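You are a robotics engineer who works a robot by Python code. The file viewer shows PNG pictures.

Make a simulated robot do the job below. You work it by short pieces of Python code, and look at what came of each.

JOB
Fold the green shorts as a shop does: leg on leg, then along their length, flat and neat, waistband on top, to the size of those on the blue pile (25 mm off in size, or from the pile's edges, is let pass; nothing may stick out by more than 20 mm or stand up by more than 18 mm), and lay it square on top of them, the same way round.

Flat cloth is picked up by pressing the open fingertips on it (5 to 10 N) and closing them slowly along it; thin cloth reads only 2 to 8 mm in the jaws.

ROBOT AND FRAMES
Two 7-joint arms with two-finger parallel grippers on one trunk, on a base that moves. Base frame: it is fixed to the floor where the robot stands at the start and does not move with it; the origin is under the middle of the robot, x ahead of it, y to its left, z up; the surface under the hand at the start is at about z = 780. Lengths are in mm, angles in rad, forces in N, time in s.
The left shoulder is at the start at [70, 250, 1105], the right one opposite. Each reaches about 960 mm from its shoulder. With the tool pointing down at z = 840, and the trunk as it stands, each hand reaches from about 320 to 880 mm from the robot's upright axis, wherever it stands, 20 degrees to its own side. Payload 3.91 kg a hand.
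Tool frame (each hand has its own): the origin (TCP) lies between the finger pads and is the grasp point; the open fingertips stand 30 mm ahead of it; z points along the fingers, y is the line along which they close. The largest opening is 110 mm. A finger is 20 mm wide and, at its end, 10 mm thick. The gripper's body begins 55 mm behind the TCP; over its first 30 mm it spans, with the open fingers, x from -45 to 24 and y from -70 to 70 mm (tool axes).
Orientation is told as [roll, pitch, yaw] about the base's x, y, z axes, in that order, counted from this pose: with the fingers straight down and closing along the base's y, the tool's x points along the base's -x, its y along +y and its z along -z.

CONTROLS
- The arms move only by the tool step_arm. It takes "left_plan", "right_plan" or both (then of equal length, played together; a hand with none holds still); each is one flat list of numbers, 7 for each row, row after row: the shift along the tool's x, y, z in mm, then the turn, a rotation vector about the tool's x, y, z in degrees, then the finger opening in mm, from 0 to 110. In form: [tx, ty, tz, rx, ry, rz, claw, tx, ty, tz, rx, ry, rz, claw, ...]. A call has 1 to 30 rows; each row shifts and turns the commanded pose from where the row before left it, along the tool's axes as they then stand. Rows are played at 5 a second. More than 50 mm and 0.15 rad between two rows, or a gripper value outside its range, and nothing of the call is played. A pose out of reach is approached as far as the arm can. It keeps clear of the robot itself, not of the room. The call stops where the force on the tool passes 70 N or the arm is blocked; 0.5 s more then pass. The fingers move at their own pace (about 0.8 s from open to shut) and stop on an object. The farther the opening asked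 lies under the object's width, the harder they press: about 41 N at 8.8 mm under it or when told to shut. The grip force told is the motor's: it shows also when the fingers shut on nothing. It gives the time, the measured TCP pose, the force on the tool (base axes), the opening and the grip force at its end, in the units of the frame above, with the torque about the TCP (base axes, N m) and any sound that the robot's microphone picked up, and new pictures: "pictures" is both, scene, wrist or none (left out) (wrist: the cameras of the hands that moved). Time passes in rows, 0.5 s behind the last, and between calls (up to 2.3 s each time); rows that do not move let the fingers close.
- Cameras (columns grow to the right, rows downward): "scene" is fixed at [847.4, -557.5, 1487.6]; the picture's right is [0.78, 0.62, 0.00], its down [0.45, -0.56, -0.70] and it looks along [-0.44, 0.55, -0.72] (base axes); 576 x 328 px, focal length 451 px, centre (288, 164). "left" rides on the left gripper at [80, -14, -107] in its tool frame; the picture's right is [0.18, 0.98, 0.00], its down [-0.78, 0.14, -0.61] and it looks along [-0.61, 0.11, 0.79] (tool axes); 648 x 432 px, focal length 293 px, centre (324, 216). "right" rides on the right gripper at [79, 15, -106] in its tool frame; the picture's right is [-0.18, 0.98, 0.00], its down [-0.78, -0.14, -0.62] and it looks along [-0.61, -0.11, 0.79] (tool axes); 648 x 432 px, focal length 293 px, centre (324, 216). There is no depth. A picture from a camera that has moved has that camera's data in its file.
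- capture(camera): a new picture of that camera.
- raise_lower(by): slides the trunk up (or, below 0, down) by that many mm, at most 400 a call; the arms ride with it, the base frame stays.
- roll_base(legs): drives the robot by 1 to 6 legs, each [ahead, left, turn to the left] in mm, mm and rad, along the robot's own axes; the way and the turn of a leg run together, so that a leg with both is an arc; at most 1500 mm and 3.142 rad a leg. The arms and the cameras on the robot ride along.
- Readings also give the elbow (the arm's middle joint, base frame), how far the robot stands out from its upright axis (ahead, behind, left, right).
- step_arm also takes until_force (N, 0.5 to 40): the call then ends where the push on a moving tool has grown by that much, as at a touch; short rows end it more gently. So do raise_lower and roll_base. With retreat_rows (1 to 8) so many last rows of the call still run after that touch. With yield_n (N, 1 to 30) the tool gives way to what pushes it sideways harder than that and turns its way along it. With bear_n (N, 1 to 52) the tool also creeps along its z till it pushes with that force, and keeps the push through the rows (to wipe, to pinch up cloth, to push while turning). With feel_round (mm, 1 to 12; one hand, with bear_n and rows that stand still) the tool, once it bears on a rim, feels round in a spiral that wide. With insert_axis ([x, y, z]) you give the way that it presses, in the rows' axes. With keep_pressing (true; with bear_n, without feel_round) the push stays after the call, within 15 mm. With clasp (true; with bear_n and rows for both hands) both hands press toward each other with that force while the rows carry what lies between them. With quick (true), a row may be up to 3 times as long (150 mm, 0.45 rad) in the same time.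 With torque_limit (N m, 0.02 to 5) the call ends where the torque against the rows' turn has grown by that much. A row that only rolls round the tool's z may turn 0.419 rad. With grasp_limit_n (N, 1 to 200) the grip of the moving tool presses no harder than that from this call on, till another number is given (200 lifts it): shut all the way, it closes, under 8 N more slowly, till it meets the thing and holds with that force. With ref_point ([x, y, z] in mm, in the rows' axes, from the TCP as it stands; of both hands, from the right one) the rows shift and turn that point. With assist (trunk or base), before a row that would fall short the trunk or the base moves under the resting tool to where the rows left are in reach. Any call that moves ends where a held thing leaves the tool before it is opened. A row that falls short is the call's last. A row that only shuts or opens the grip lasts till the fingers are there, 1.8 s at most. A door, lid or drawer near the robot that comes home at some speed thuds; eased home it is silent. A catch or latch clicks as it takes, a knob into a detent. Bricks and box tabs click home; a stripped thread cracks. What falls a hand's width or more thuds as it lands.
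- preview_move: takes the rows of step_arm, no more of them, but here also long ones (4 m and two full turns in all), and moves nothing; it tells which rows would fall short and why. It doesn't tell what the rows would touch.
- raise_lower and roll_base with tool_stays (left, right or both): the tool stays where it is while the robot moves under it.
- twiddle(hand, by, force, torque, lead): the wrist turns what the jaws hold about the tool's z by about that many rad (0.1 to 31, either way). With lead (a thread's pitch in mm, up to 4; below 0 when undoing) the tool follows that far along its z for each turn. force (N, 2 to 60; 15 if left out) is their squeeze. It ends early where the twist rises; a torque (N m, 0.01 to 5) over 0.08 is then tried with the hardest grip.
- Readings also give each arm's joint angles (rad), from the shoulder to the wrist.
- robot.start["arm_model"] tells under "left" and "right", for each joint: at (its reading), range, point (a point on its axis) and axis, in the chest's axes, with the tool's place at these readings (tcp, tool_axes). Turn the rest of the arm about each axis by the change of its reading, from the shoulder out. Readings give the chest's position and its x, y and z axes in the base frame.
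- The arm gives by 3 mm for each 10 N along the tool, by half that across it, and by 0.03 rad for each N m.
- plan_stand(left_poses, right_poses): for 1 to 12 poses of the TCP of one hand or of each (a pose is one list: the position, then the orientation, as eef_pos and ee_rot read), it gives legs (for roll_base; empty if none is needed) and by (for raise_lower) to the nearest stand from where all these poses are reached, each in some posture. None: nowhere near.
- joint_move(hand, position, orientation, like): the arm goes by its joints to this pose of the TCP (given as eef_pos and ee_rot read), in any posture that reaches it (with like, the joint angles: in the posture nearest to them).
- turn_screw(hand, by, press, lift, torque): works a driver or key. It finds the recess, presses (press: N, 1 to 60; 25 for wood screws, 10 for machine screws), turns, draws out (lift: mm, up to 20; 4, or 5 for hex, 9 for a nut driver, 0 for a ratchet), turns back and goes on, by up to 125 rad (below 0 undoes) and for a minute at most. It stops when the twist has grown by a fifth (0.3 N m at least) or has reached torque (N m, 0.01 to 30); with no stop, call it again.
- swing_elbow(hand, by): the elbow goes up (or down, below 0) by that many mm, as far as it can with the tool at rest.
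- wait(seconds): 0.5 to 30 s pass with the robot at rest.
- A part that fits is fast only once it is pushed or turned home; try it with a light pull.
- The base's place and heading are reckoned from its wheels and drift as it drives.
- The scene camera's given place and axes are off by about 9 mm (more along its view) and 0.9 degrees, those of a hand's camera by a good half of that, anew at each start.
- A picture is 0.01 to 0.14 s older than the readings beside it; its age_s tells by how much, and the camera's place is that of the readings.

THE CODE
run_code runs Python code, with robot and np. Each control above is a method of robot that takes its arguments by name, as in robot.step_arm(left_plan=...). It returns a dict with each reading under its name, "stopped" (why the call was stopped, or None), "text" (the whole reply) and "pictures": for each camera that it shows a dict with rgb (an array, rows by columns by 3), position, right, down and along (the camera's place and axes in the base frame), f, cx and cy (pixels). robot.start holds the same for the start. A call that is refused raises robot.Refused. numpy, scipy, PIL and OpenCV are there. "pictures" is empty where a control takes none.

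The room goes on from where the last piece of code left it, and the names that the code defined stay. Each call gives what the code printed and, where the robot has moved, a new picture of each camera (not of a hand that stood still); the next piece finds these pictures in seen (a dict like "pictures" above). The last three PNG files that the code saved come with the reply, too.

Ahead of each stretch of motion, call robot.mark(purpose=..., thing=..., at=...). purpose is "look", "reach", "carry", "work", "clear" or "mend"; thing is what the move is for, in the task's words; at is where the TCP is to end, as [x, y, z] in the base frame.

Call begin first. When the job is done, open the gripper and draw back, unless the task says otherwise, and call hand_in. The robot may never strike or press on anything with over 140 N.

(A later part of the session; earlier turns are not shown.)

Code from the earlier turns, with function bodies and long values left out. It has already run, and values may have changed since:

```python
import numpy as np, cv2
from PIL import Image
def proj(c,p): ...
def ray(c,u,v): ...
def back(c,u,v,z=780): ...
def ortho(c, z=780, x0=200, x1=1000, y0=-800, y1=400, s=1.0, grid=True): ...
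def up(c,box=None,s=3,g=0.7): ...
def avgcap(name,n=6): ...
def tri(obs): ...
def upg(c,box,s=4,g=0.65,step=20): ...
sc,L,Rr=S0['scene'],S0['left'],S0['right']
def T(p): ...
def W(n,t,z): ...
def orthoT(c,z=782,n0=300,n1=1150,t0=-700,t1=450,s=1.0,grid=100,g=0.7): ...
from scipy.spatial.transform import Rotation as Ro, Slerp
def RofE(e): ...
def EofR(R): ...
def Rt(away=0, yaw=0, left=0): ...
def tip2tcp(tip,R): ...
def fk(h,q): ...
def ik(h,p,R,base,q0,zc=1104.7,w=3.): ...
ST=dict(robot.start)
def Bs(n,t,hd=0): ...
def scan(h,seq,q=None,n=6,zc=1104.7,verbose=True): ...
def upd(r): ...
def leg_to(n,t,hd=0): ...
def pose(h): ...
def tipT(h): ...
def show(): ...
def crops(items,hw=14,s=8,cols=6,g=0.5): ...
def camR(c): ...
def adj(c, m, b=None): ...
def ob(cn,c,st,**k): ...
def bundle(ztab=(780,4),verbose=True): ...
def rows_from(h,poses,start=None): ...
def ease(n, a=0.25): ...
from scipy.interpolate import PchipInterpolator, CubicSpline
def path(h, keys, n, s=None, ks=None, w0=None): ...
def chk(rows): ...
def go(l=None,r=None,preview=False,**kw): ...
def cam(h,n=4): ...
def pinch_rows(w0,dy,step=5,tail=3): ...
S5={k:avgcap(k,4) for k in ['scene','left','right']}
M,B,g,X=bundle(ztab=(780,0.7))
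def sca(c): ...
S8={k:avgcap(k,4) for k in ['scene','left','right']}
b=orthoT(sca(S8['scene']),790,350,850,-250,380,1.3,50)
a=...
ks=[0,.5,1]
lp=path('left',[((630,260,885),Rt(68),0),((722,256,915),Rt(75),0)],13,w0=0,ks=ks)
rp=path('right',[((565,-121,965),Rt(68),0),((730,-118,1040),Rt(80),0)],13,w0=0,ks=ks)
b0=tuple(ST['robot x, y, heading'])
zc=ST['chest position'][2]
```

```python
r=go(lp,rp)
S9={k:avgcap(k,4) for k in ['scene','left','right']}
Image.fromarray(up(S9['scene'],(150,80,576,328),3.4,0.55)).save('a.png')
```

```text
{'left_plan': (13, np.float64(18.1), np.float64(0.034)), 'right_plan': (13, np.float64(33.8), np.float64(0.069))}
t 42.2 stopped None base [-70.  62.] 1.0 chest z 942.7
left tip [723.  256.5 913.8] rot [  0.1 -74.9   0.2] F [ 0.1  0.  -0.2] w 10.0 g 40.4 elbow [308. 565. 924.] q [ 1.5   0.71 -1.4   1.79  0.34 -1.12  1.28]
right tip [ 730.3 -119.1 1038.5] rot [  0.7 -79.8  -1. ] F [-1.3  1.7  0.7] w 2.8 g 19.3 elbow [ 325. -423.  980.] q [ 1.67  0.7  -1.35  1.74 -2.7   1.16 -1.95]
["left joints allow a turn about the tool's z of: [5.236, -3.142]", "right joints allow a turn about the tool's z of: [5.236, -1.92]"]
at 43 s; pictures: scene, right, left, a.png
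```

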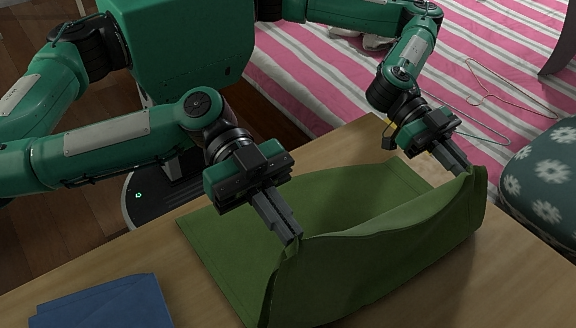

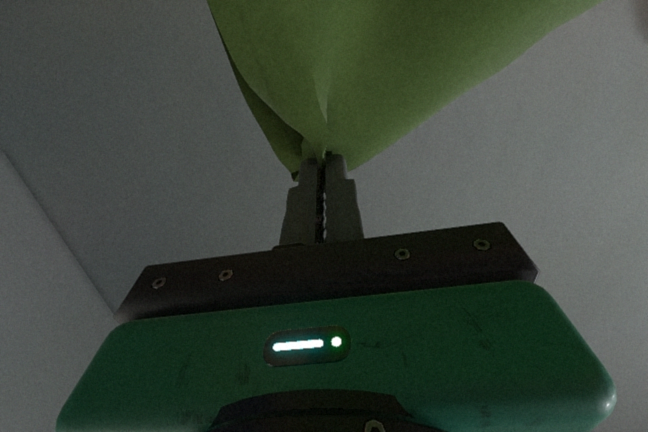

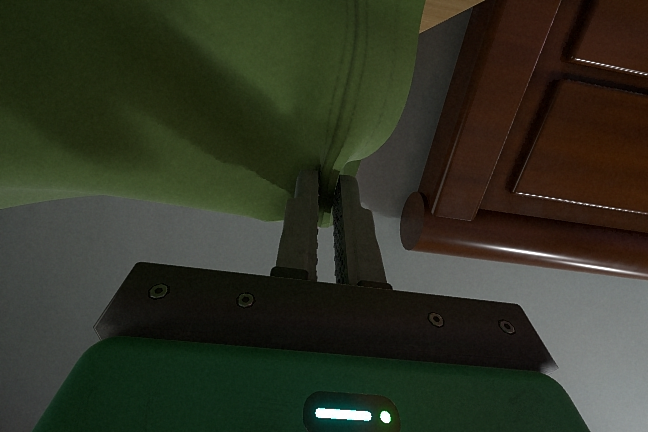

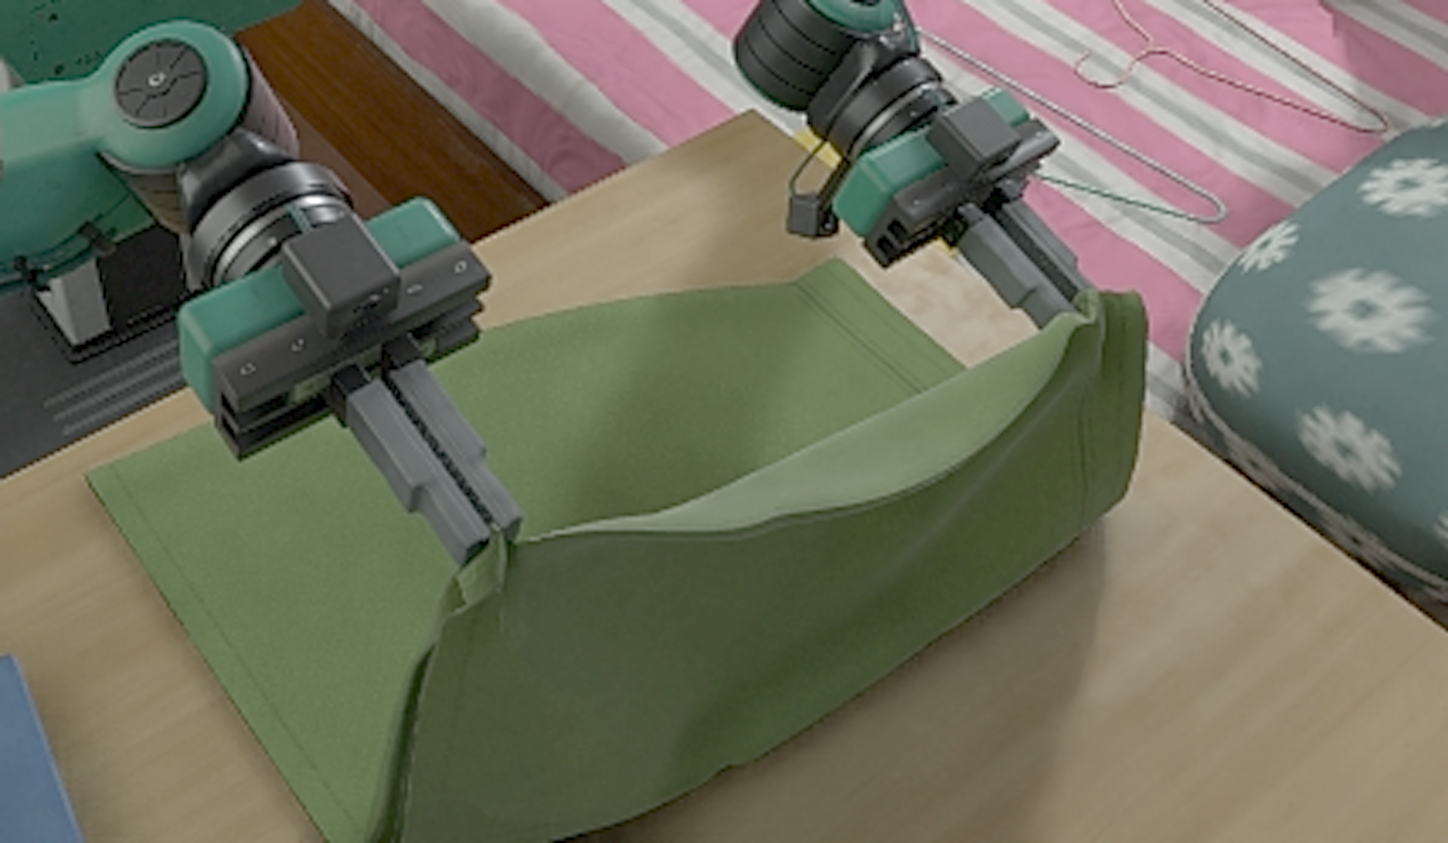

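```python
robot.mark(purpose='work',thing='fold the far leg of the green shorts onto the near leg',at=[float(v) for v in tip2tcp((490,-125,836),Rt(66))])
ks=[0,.1,.25,.76,1]
lp=path('left',[((705,256,921),Rt(75),0),((675,257,908),Rt(75),0),((600,262,850),Rt(68),0),((567,263,824),Rt(60),0)],18,w0=0,ks=ks)
rp=path('right',[((700,-119,1045),Rt(80),0),((660,-120,1029),Rt(80),0),((538,-125,904),Rt(73),0),((490,-125,836),Rt(66),0)],18,w0=0,ks=ks)
print([round(float(np.linalg.norm((a[0]+30*a[1][:,2])-(b[0]+30*b[1][:,2])))) for a,b in zip(lp,rp)])
r=go(lp,rp)
def look(n0=350,n1=850,t0=-250,t1=380,z=790,box=(150,80,576,328),s=3.4):
    S={k:avgcap(k,4) for k in ['scene','left','right']}
    Image.fromarray(up(S['scene'],box,s,0.55)).save('a.png')
    Image.fromarray(orthoT(sca(S['scene']),z,n0,n1,t0,t1,1.8,50)).save('b.png')
    return S
S10=look()
```

```text
[396, 395, 395, 395, 396, 396, 396, 396, 396, 396, 396, 396, 396, 395, 395, 395, 396, 396]
{'left_plan': (18, np.float64(15.7), np.float64(0.039)), 'right_plan': (18, np.float64(24.3), np.float64(0.034))}
t 47.4 stopped None base [-70.  62.] 1.0 chest z 944.2
left tip [566.5 263.2 823.9] rot [ -0.2 -60.1  -0.1] F [ 0.6 -1.   0. ] w 10.0 g 40.2 elbow [258. 615. 907.] q [ 1.42  0.88 -1.42  2.22  0.49 -1.38  1.37]
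right tip [ 489.9 -126.4  835.3] rot [ -0.5 -66.2   0.7] F [-0.6  2.1  1.3] w 2.8 g 18.9 elbow [ 255. -496.  911.] q [ 1.43  0.95 -1.49  2.48 -2.8   1.56 -1.63]
["left joints allow a turn about the tool's z of: [5.061, -2.967]", "right joints allow a turn about the tool's z of: [4.887, -2.094]"]
at 48 s; pictures: scene, right, left, a.png, b.png
```

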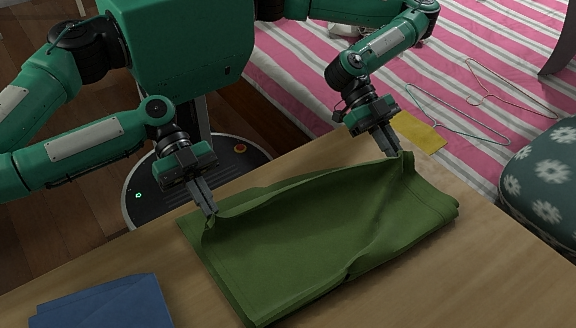

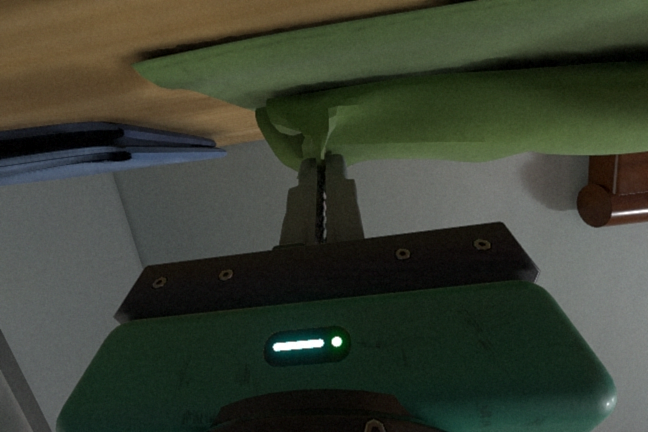

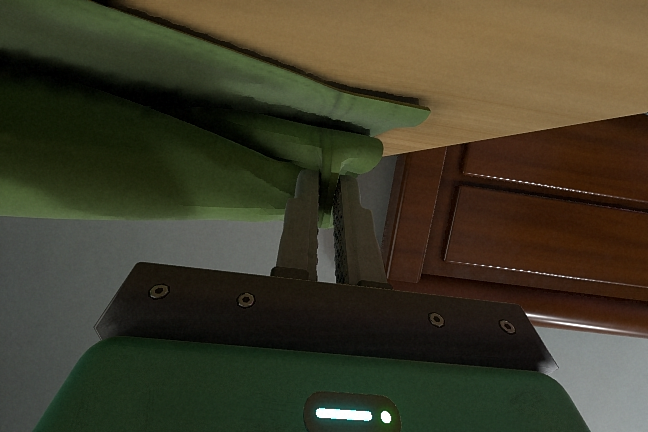

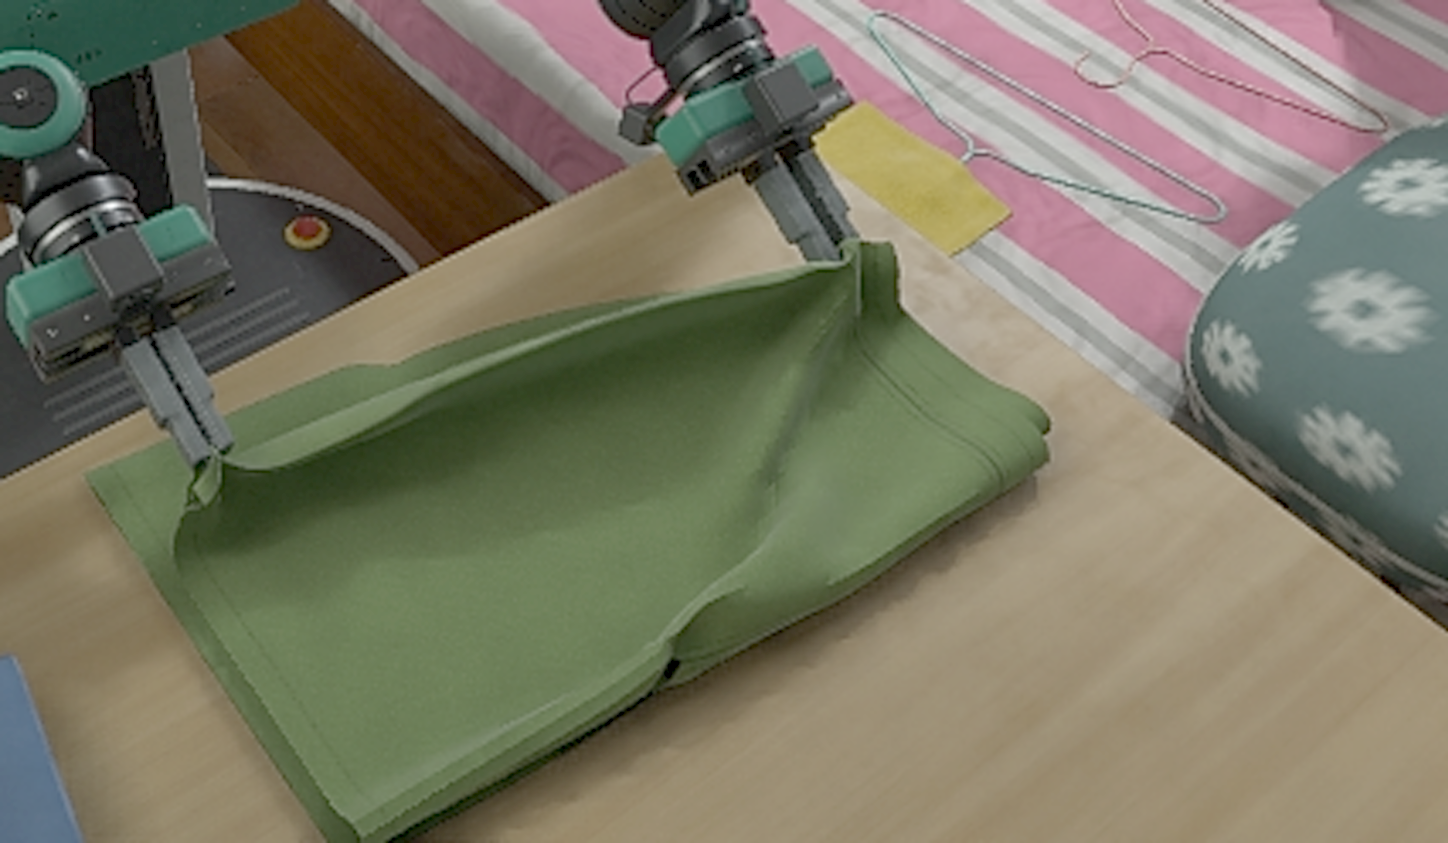

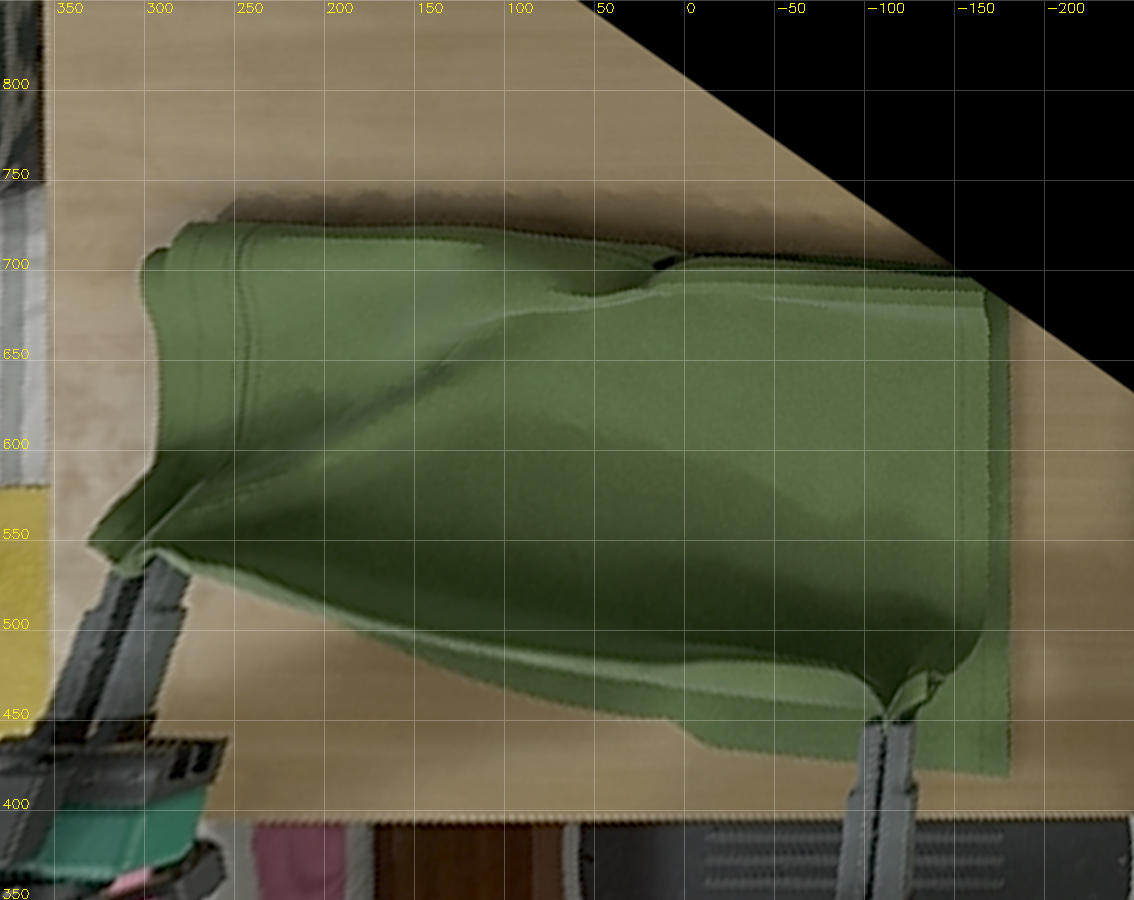

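```python
lp=path('left',[((563,260,818),Rt(58),0)],3,w0=0); rp=path('right',[((479,-127,823),Rt(65),0)],3,w0=0)
def ext(pl,keys,n):
    # continue a plan from its last pose
    p,R,w=pl[-1]; t0=T(p+30*R[:,2]); out=[]
    tips=[t0]+[np.array(k[0],float) for k in keys]; Rs=[R]+[k[1] for k in keys]; ws=[w]+[k[2] for k in keys]
    d=np.r_[0,np.cumsum(np.linalg.norm(np.diff(tips,axis=0),axis=1)+1e-3)]; ks=d/d[-1]
    f=PchipInterpolator(ks,np.array(tips)); sl=Slerp(ks,Ro.from_matrix(Rs))
    for u in np.clip(ease(n),0,1):
        Q=sl(u).as_matrix(); out.append((tip2tcp(f(u),Q),Q,float(np.interp(u,ks,ws))))
    return out
r=go(lp,rp)
robot.mark(purpose='clear',thing='green shorts',at=[float(v) for v in tip2tcp((450,-127,900),Rt(45))])
lp=[(pose('left')[0],pose('left')[1],30.)]; rp=[(pose('right')[0],pose('right')[1],26.)]
lp+=ext(lp,[((510,260,845),Rt(52),36),((490,260,900),Rt(35),44)],9); rp+=ext(rp,[((425,-127,848),Rt(55),32),((415,-127,900),Rt(35),44)],9)
scan('right',[((479,-127,823),Rt(65),b0),((425,-127,848),Rt(55),b0),((415,-127,900),Rt(35),b0)],q=np.array(ST['right_joint angles']),zc=944)
go(lp,rp,preview=True)
```

```text
{'left_plan': (3, np.float64(2.5), np.float64(0.014)), 'right_plan': (3, np.float64(6.0), np.float64(0.008))}
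t 48.8 stopped None base [-70.  62.] 1.0 chest z 944.2
left tip [563.  260.5 818.1] rot [ -0.8 -58.    0.8] F [ 0.3 -0.7 -0.1] w 10.0 g 40.0 elbow [261. 613. 906.] q [ 1.42  0.87 -1.42  2.22  0.53 -1.4   1.37]
right tip [ 478.7 -126.1  823.1] rot [ -0.1 -65.2   0. ] F [-0.5  2.   1.3] w 2.8 g 18.3 elbow [ 254. -496.  905.] q [ 1.41  0.95 -1.5   2.51 -2.82  1.59 -1.61]
["left joints allow a turn about the tool's z of: [5.061, -2.967]", "right joints allow a turn about the tool's z of: [4.712, -2.094]"]
right (479, -127, 823) [ 1.4   0.95 -1.51  2.5  -2.82  1.58 -1.6 ] 0.0 [ 258. -497.  905.] [ 280. -127.  916.]
right (425, -127, 848) [ 1.43  0.89 -1.28  2.51 -2.4   1.74 -1.68] 27.4 [ 276. -482.  915.] [ 273. -118.  983.]
right (415, -127, 900) [ 1.55  0.86 -1.06  2.4  -1.84  1.87 -1.73] 0.0 [ 287. -474.  950.] [ 289. -127. 1080.]
{'left_plan': (10, np.float64(17.8), np.float64(0.081)), 'right_plan': (10, np.float64(17.6), np.float64(0.1))}
right hand would fall short: row 2, 3, 4, 5 (row 2: joint 4 at its end (1 is at the shoulder); short by 3.0 mm and 0.0 rad; another posture of the arm reaches the last pose; with assist the robot looks for a place from which the rows are in reach)
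at 49 s; pictures: scene, right, left
```

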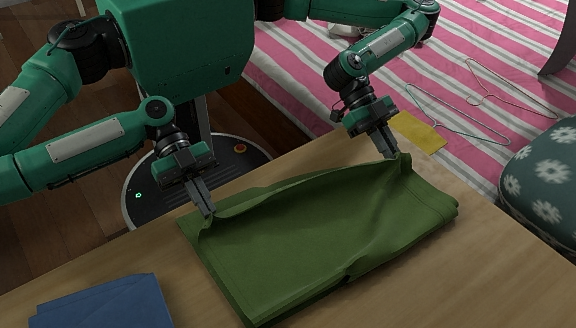

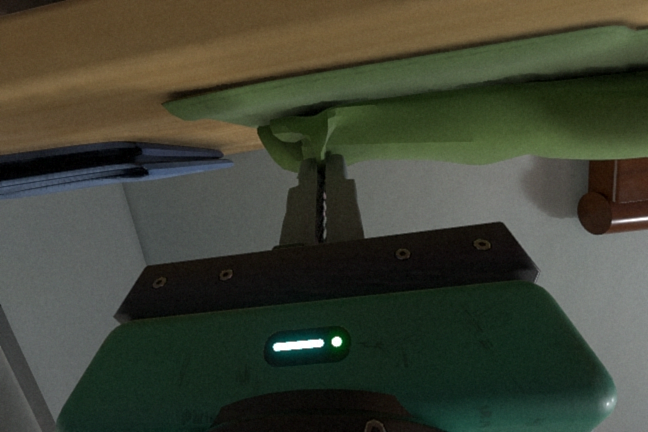

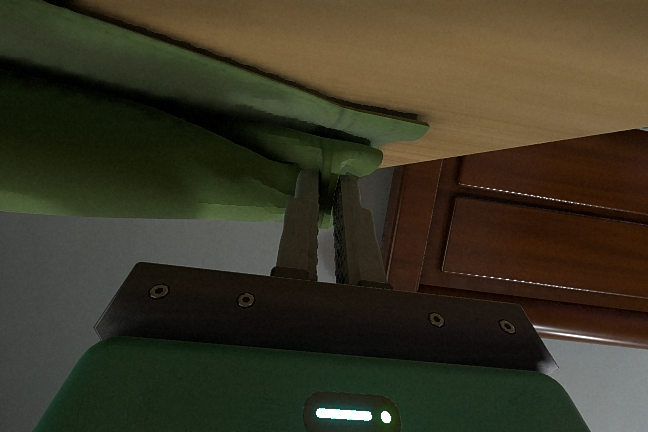

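```python
lp=[(pose('left')[0],pose('left')[1],30.)]; rp=[(pose('right')[0],pose('right')[1],26.)]
lp+=ext(lp,[((510,260,840),Rt(48),36),((495,260,895),Rt(30),44)],9); rp+=ext(rp,[((432,-127,836),Rt(38),32),((412,-127,885),Rt(24),44)],9)
go(lp,rp,preview=True)
```

```text
{'left_plan': (10, np.float64(17.6), np.float64(0.085)), 'right_plan': (10, np.float64(15.3), np.float64(0.135))}
every row is in reach
at 49 s; pictures: scene
```

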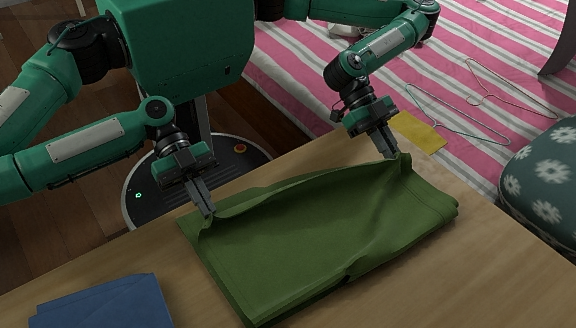

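```python
r=go(lp,rp)
S11=look()
```

```text
{'left_plan': (10, np.float64(17.6), np.float64(0.085)), 'right_plan': (10, np.float64(15.3), np.float64(0.135))}
t 52.0 stopped None base [-70.  62.] 1.0 chest z 944.8
left tip [494.8 259.1 895.9] rot [  0.4 -30.   -0.2] F [-0.1  0.3 -0.1] w 44.0 g 0.1 elbow [280. 595. 973.] q [ 1.64  0.81 -1.23  2.11  1.31 -1.72  1.22]
right tip [ 412.3 -128.2  885.8] rot [  0.2 -23.9   0.1] F [-0.2  0.5  0.3] w 42.8 g 0.0 elbow [ 274. -480.  979.] q [ 1.67  0.89 -1.2   2.3  -1.64  1.79 -1.76]
["left joints allow a turn about the tool's z of: [4.189, -1.92]", "right joints allow a turn about the tool's z of: [4.712, -1.222]"]
at 52 s; pictures: scene, right, left, a.png, b.png
```

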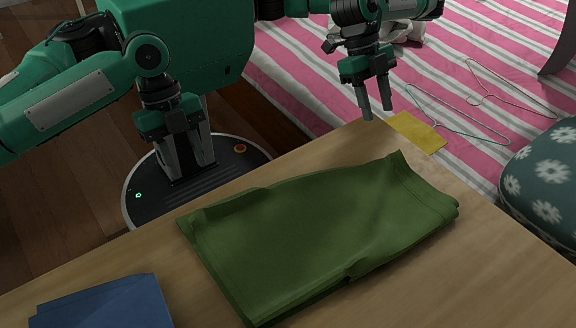

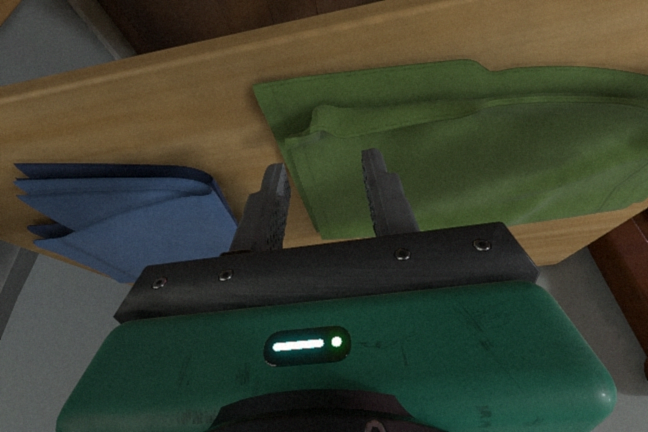

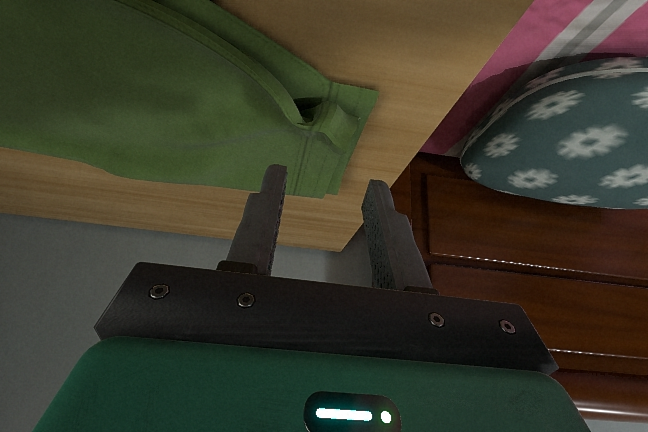

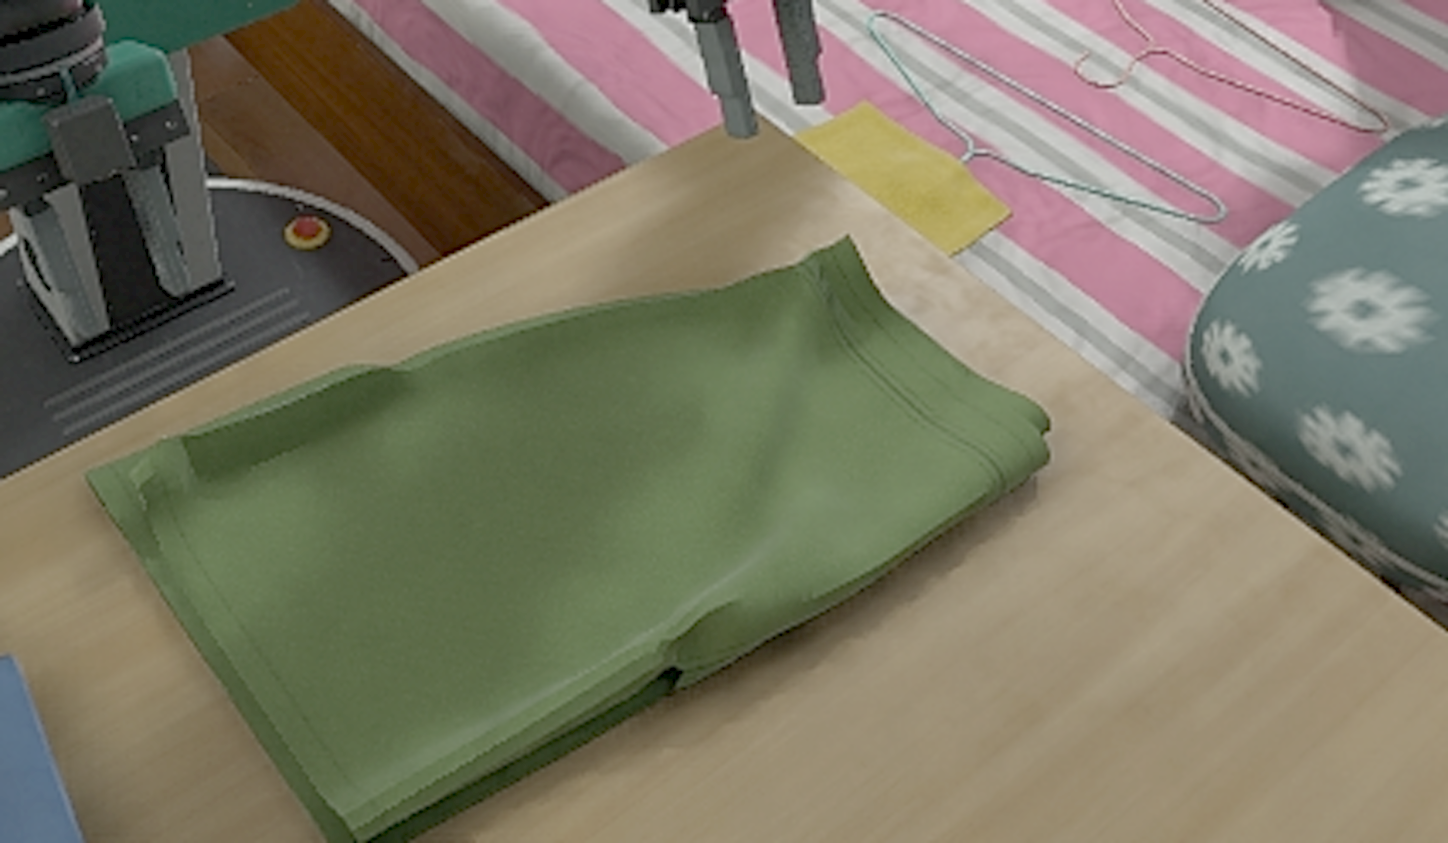

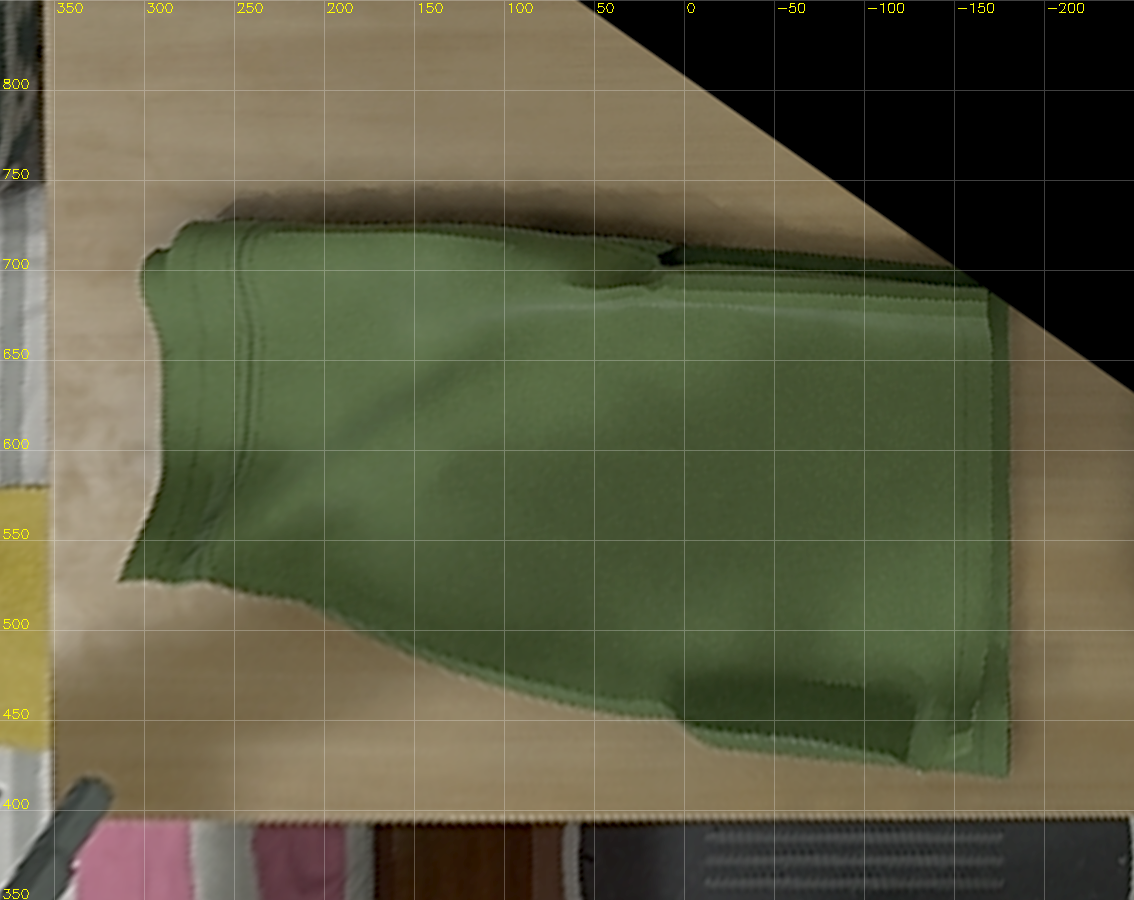

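```python
S11={k:avgcap(k,8) for k in ['scene','left','right']}
Image.fromarray(upg(S11['left'],(100,0,420,220),4,0.45)).save('a.png')
Image.fromarray(upg(S11['right'],(230,40,648,260),3.5,0.45)).save('b.png')
Image.fromarray(upg(S11['right'],(0,140,260,300),5,0.45)).save('c.png')
```

```text
at 52 s; pictures: a.png, b.png, c.png
```

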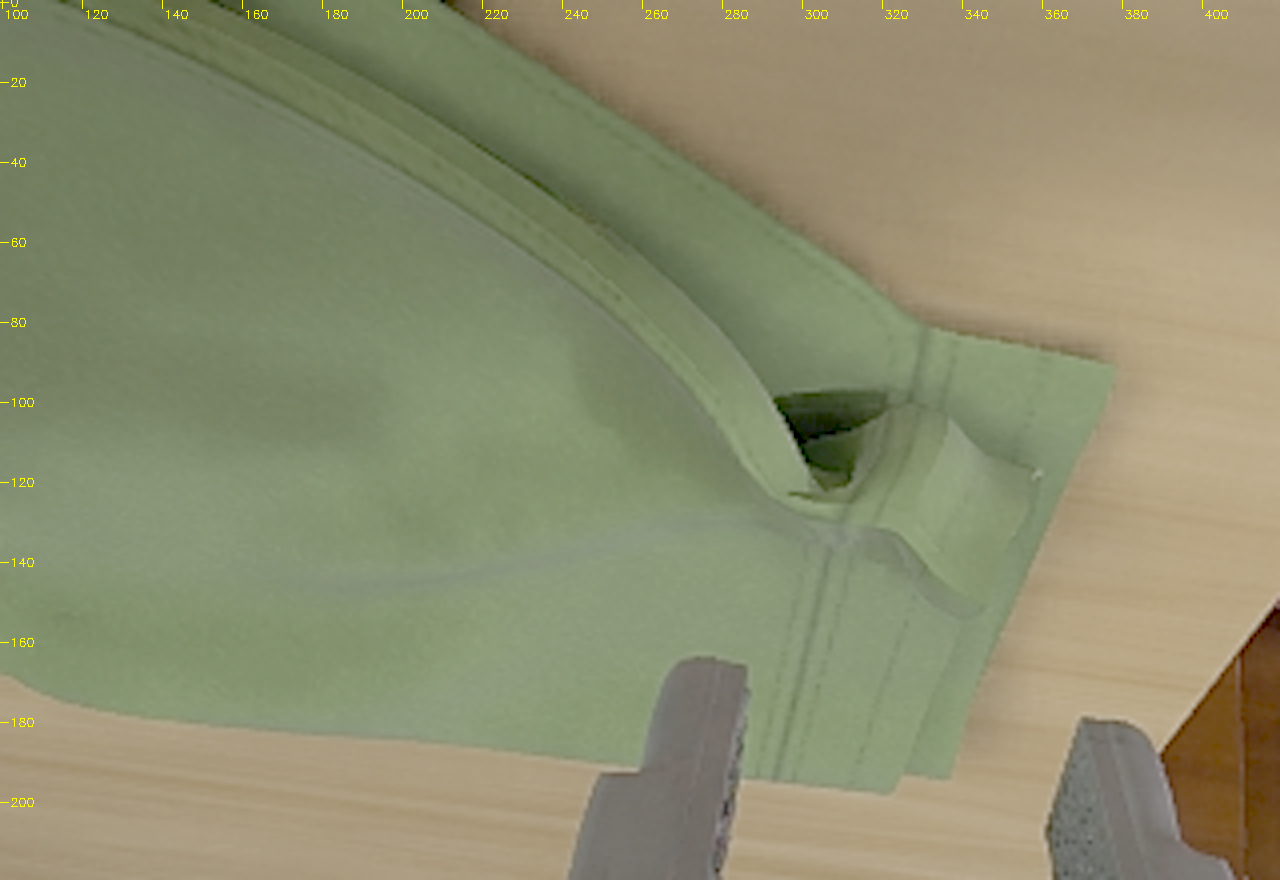

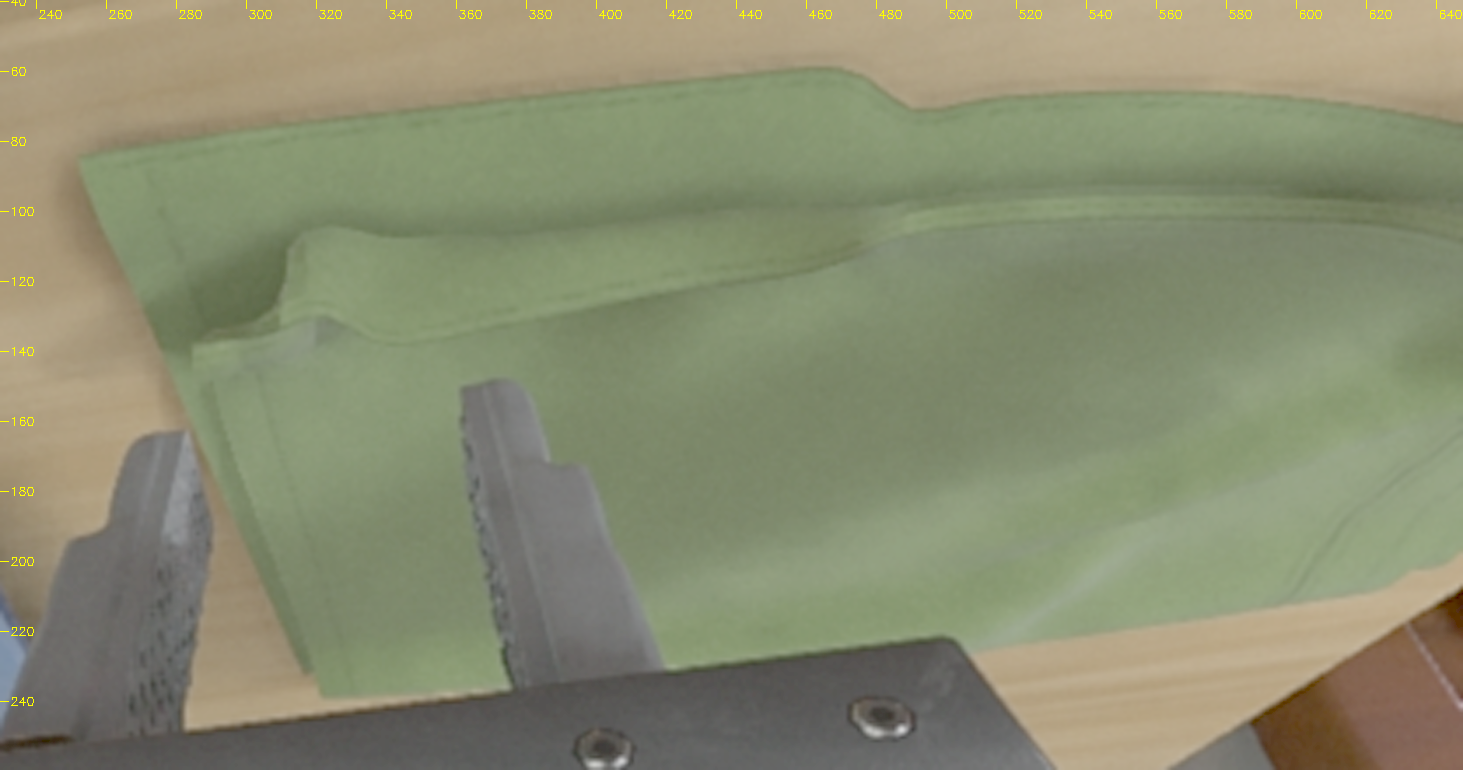

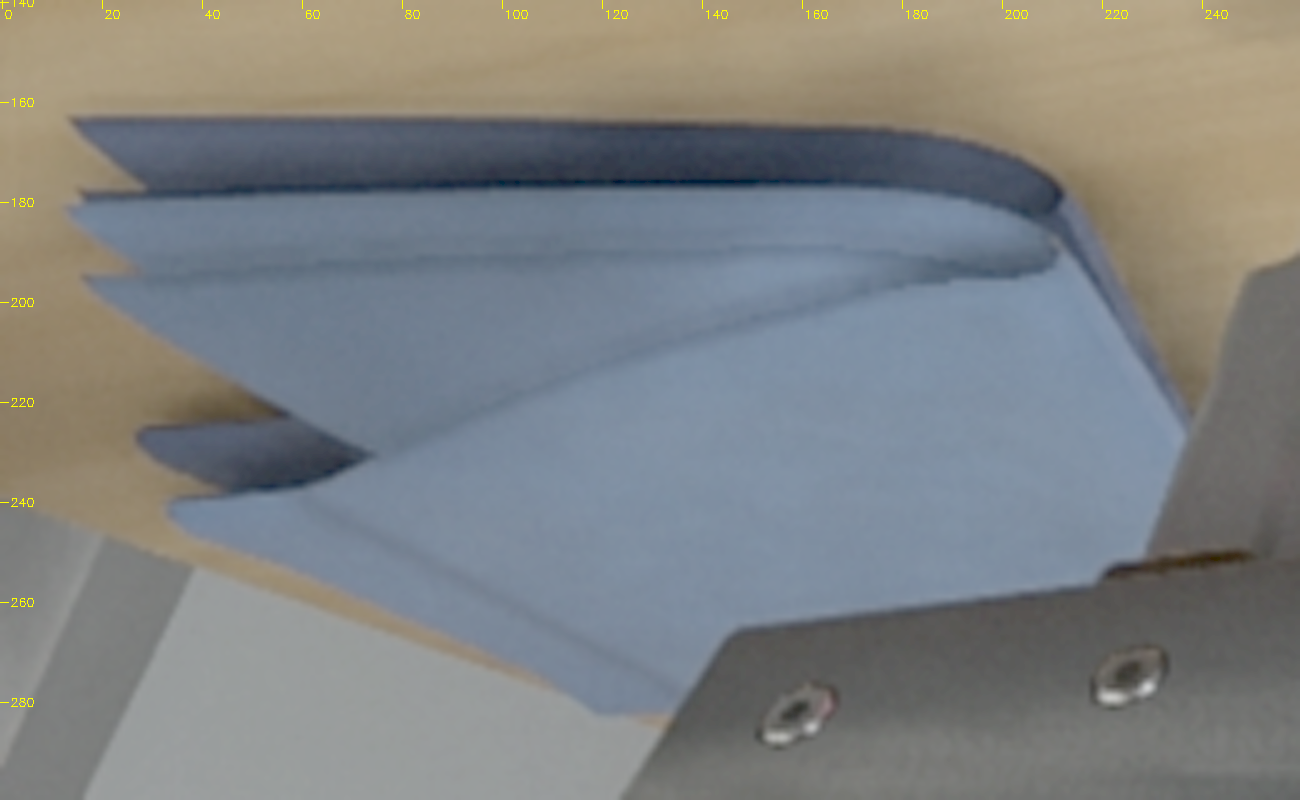

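```python
s11=sca(S11['scene']); l11=adj(S11['left'],M['left']); r11=adj(S11['right'],M['right'])
def tt(*o):
    p,e=tri(list(o)); return T(p).round(0),np.round(e,1).tolist()
print('wb tip',tt((s11,399.7,149),(l11,345,150)), tt((s11,399.7,149),(l11,360,118)))
print('hem wall',tt((s11,203,208),(r11,340,137)),tt((s11,197,209),(r11,320,130)))
print('lower hem corner',tt((s11,175,219),(r11,252,84.5)))
print('fold wb top',tt((s11,458.5,214.5),(l11,323,197)),'low',tt((s11,458.5,204),(l11,337,194)))
print('lower wb corner',T(back(l11,378,91,787)))
Image.fromarray(np.hstack([upg(S11['scene'],(350,130,470,230),7,0.5,10),upg(S11['scene'],(165,170,285,270),7,0.5,10)])).save('a.png')
Image.fromarray(np.hstack([orthoT(l11,795,400,780,100,380,2.2,50,0.5),orthoT(r11,795,400,780,-220,200,2.2,50,0.5)])).save('b.png')
```

```text
wb tip (array([554., 279., 829.]), [[-0.2, 0.1], [0.4, 0.4]]) (array([541., 291., 808.]), [[-2.2, 1.3], [4.5, 5.0]])
hem wall (array([ 452., -124.,  822.]), [[3.5, -1.7], [-8.9, -0.5]]) (array([ 445., -136.,  819.]), [[2.3, -0.9], [-5.7, -0.3]])
lower hem corner (array([ 419., -178.,  788.]), [[0.2, -0.0], [-0.6, -0.0]])
fold wb top (array([726., 281., 789.]), [[1.2, -0.8], [-1.3, -1.4]]) low (array([709., 299., 791.]), [[0.6, -0.4], [-0.7, -0.7]])
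lower wb corner [526.9316812  297.06188331 787.        ]
at 52 s; pictures: a.png, b.png
```

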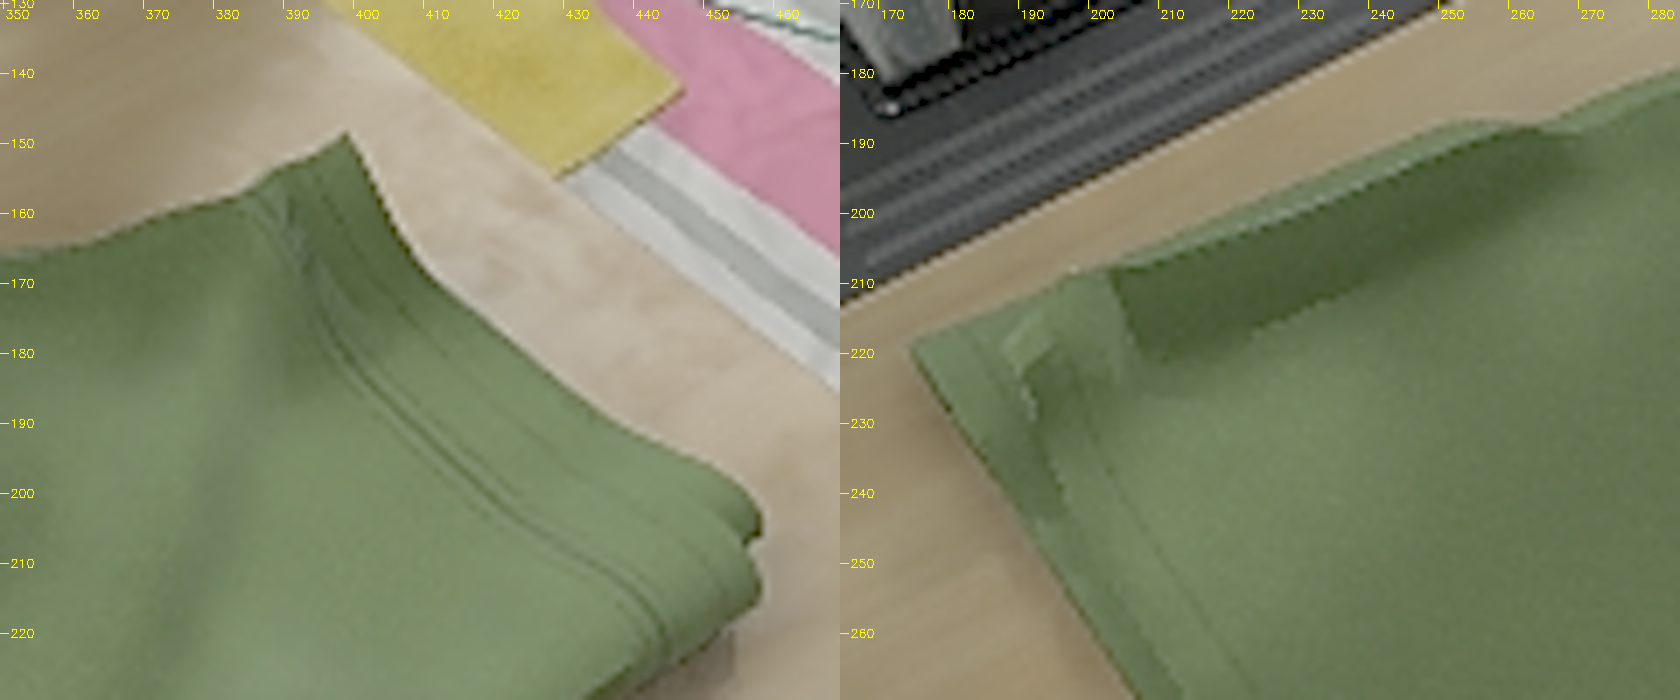

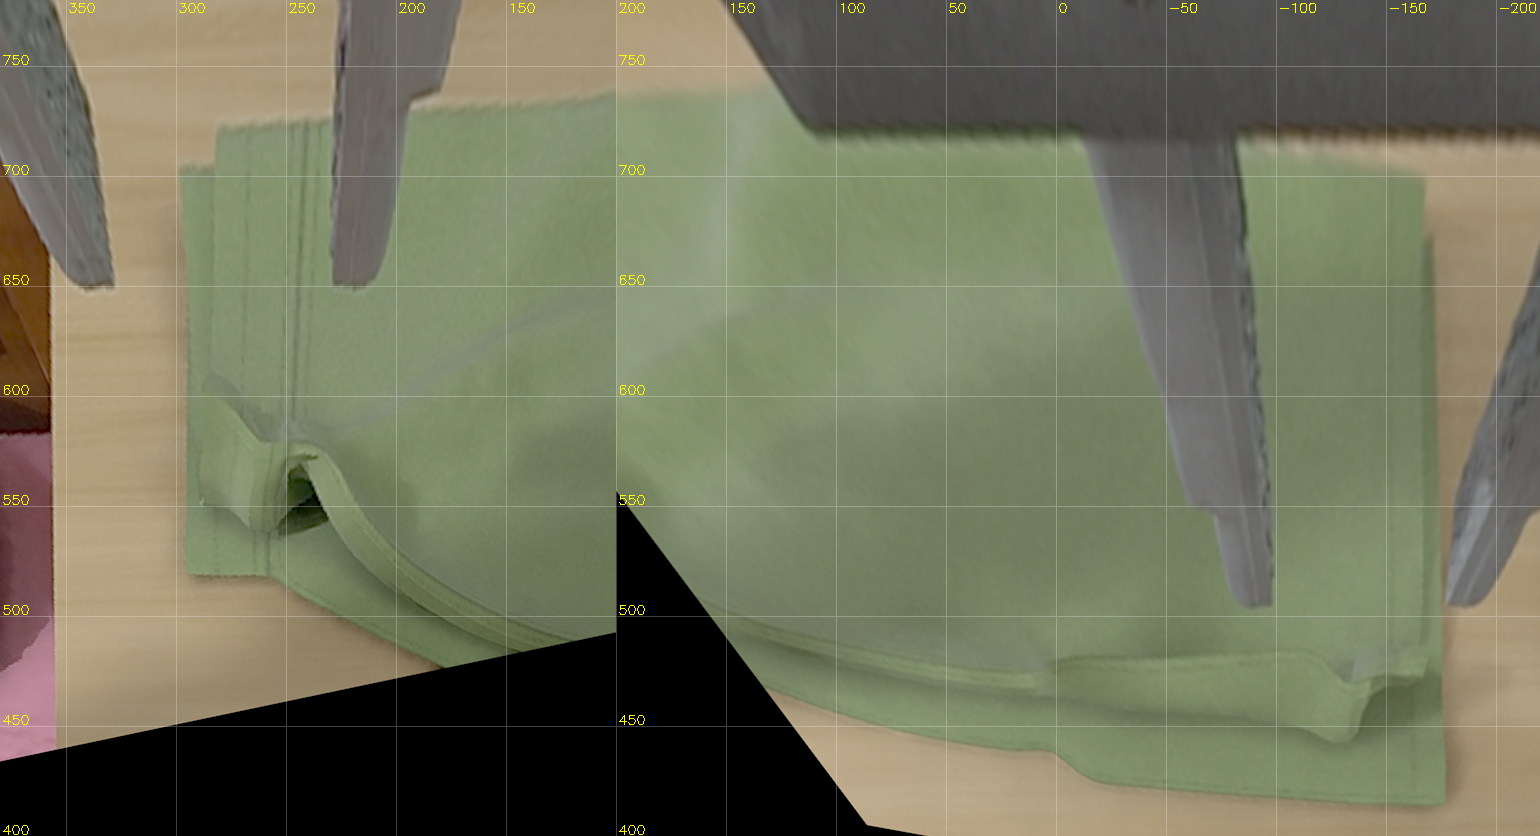

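```python
robot.mark(purpose='work',thing='smooth down the curled outer edge of the green shorts',at=[float(v) for v in tip2tcp((445,-98,796),Rt(25))])
ks=[0,.35,.56,.8,1]
lp=path('left',[((585,253,862),Rt(25),40),((612,252,818),Rt(25),40),((575,252,809),Rt(25),40),((551,252,799),Rt(25),40)],16,ks=ks)
rp=path('right',[((480,-102,852),Rt(25),82),((503,-98,812),Rt(25),82),((468,-98,807),Rt(25),82),((445,-98,798),Rt(25),82)],16,ks=ks)
r=go(lp,rp)
S12=look()
```

```text
{'left_plan': (16, np.float64(22.2), np.float64(0.019)), 'right_plan': (16, np.float64(20.0), np.float64(0.004))}
t 55.6 stopped None base [-70.  62.] 1.0 chest z 948.8
left tip [551.7 252.6 798. ] rot [ -0.2 -24.9   0.1] F [0.3 0.2 0.3] w 40.0 g 0.0 elbow [296. 580. 931.] q [ 1.5   0.76 -1.34  1.95  1.19 -1.58  1.13]
right tip [444.7 -97.9 797.4] rot [  0.  -24.8  -0.4] F [-0.1  0.5  0.7] w 81.6 g 0.1 elbow [ 297. -459.  938.] q [ 1.52  0.82 -1.35  2.28 -1.92  1.68 -1.71]
["left joints allow a turn about the tool's z of: [4.189, -1.92]", "right joints allow a turn about the tool's z of: [4.887, -1.222]"]
at 56 s; pictures: scene, right, left, a.png, b.png
```

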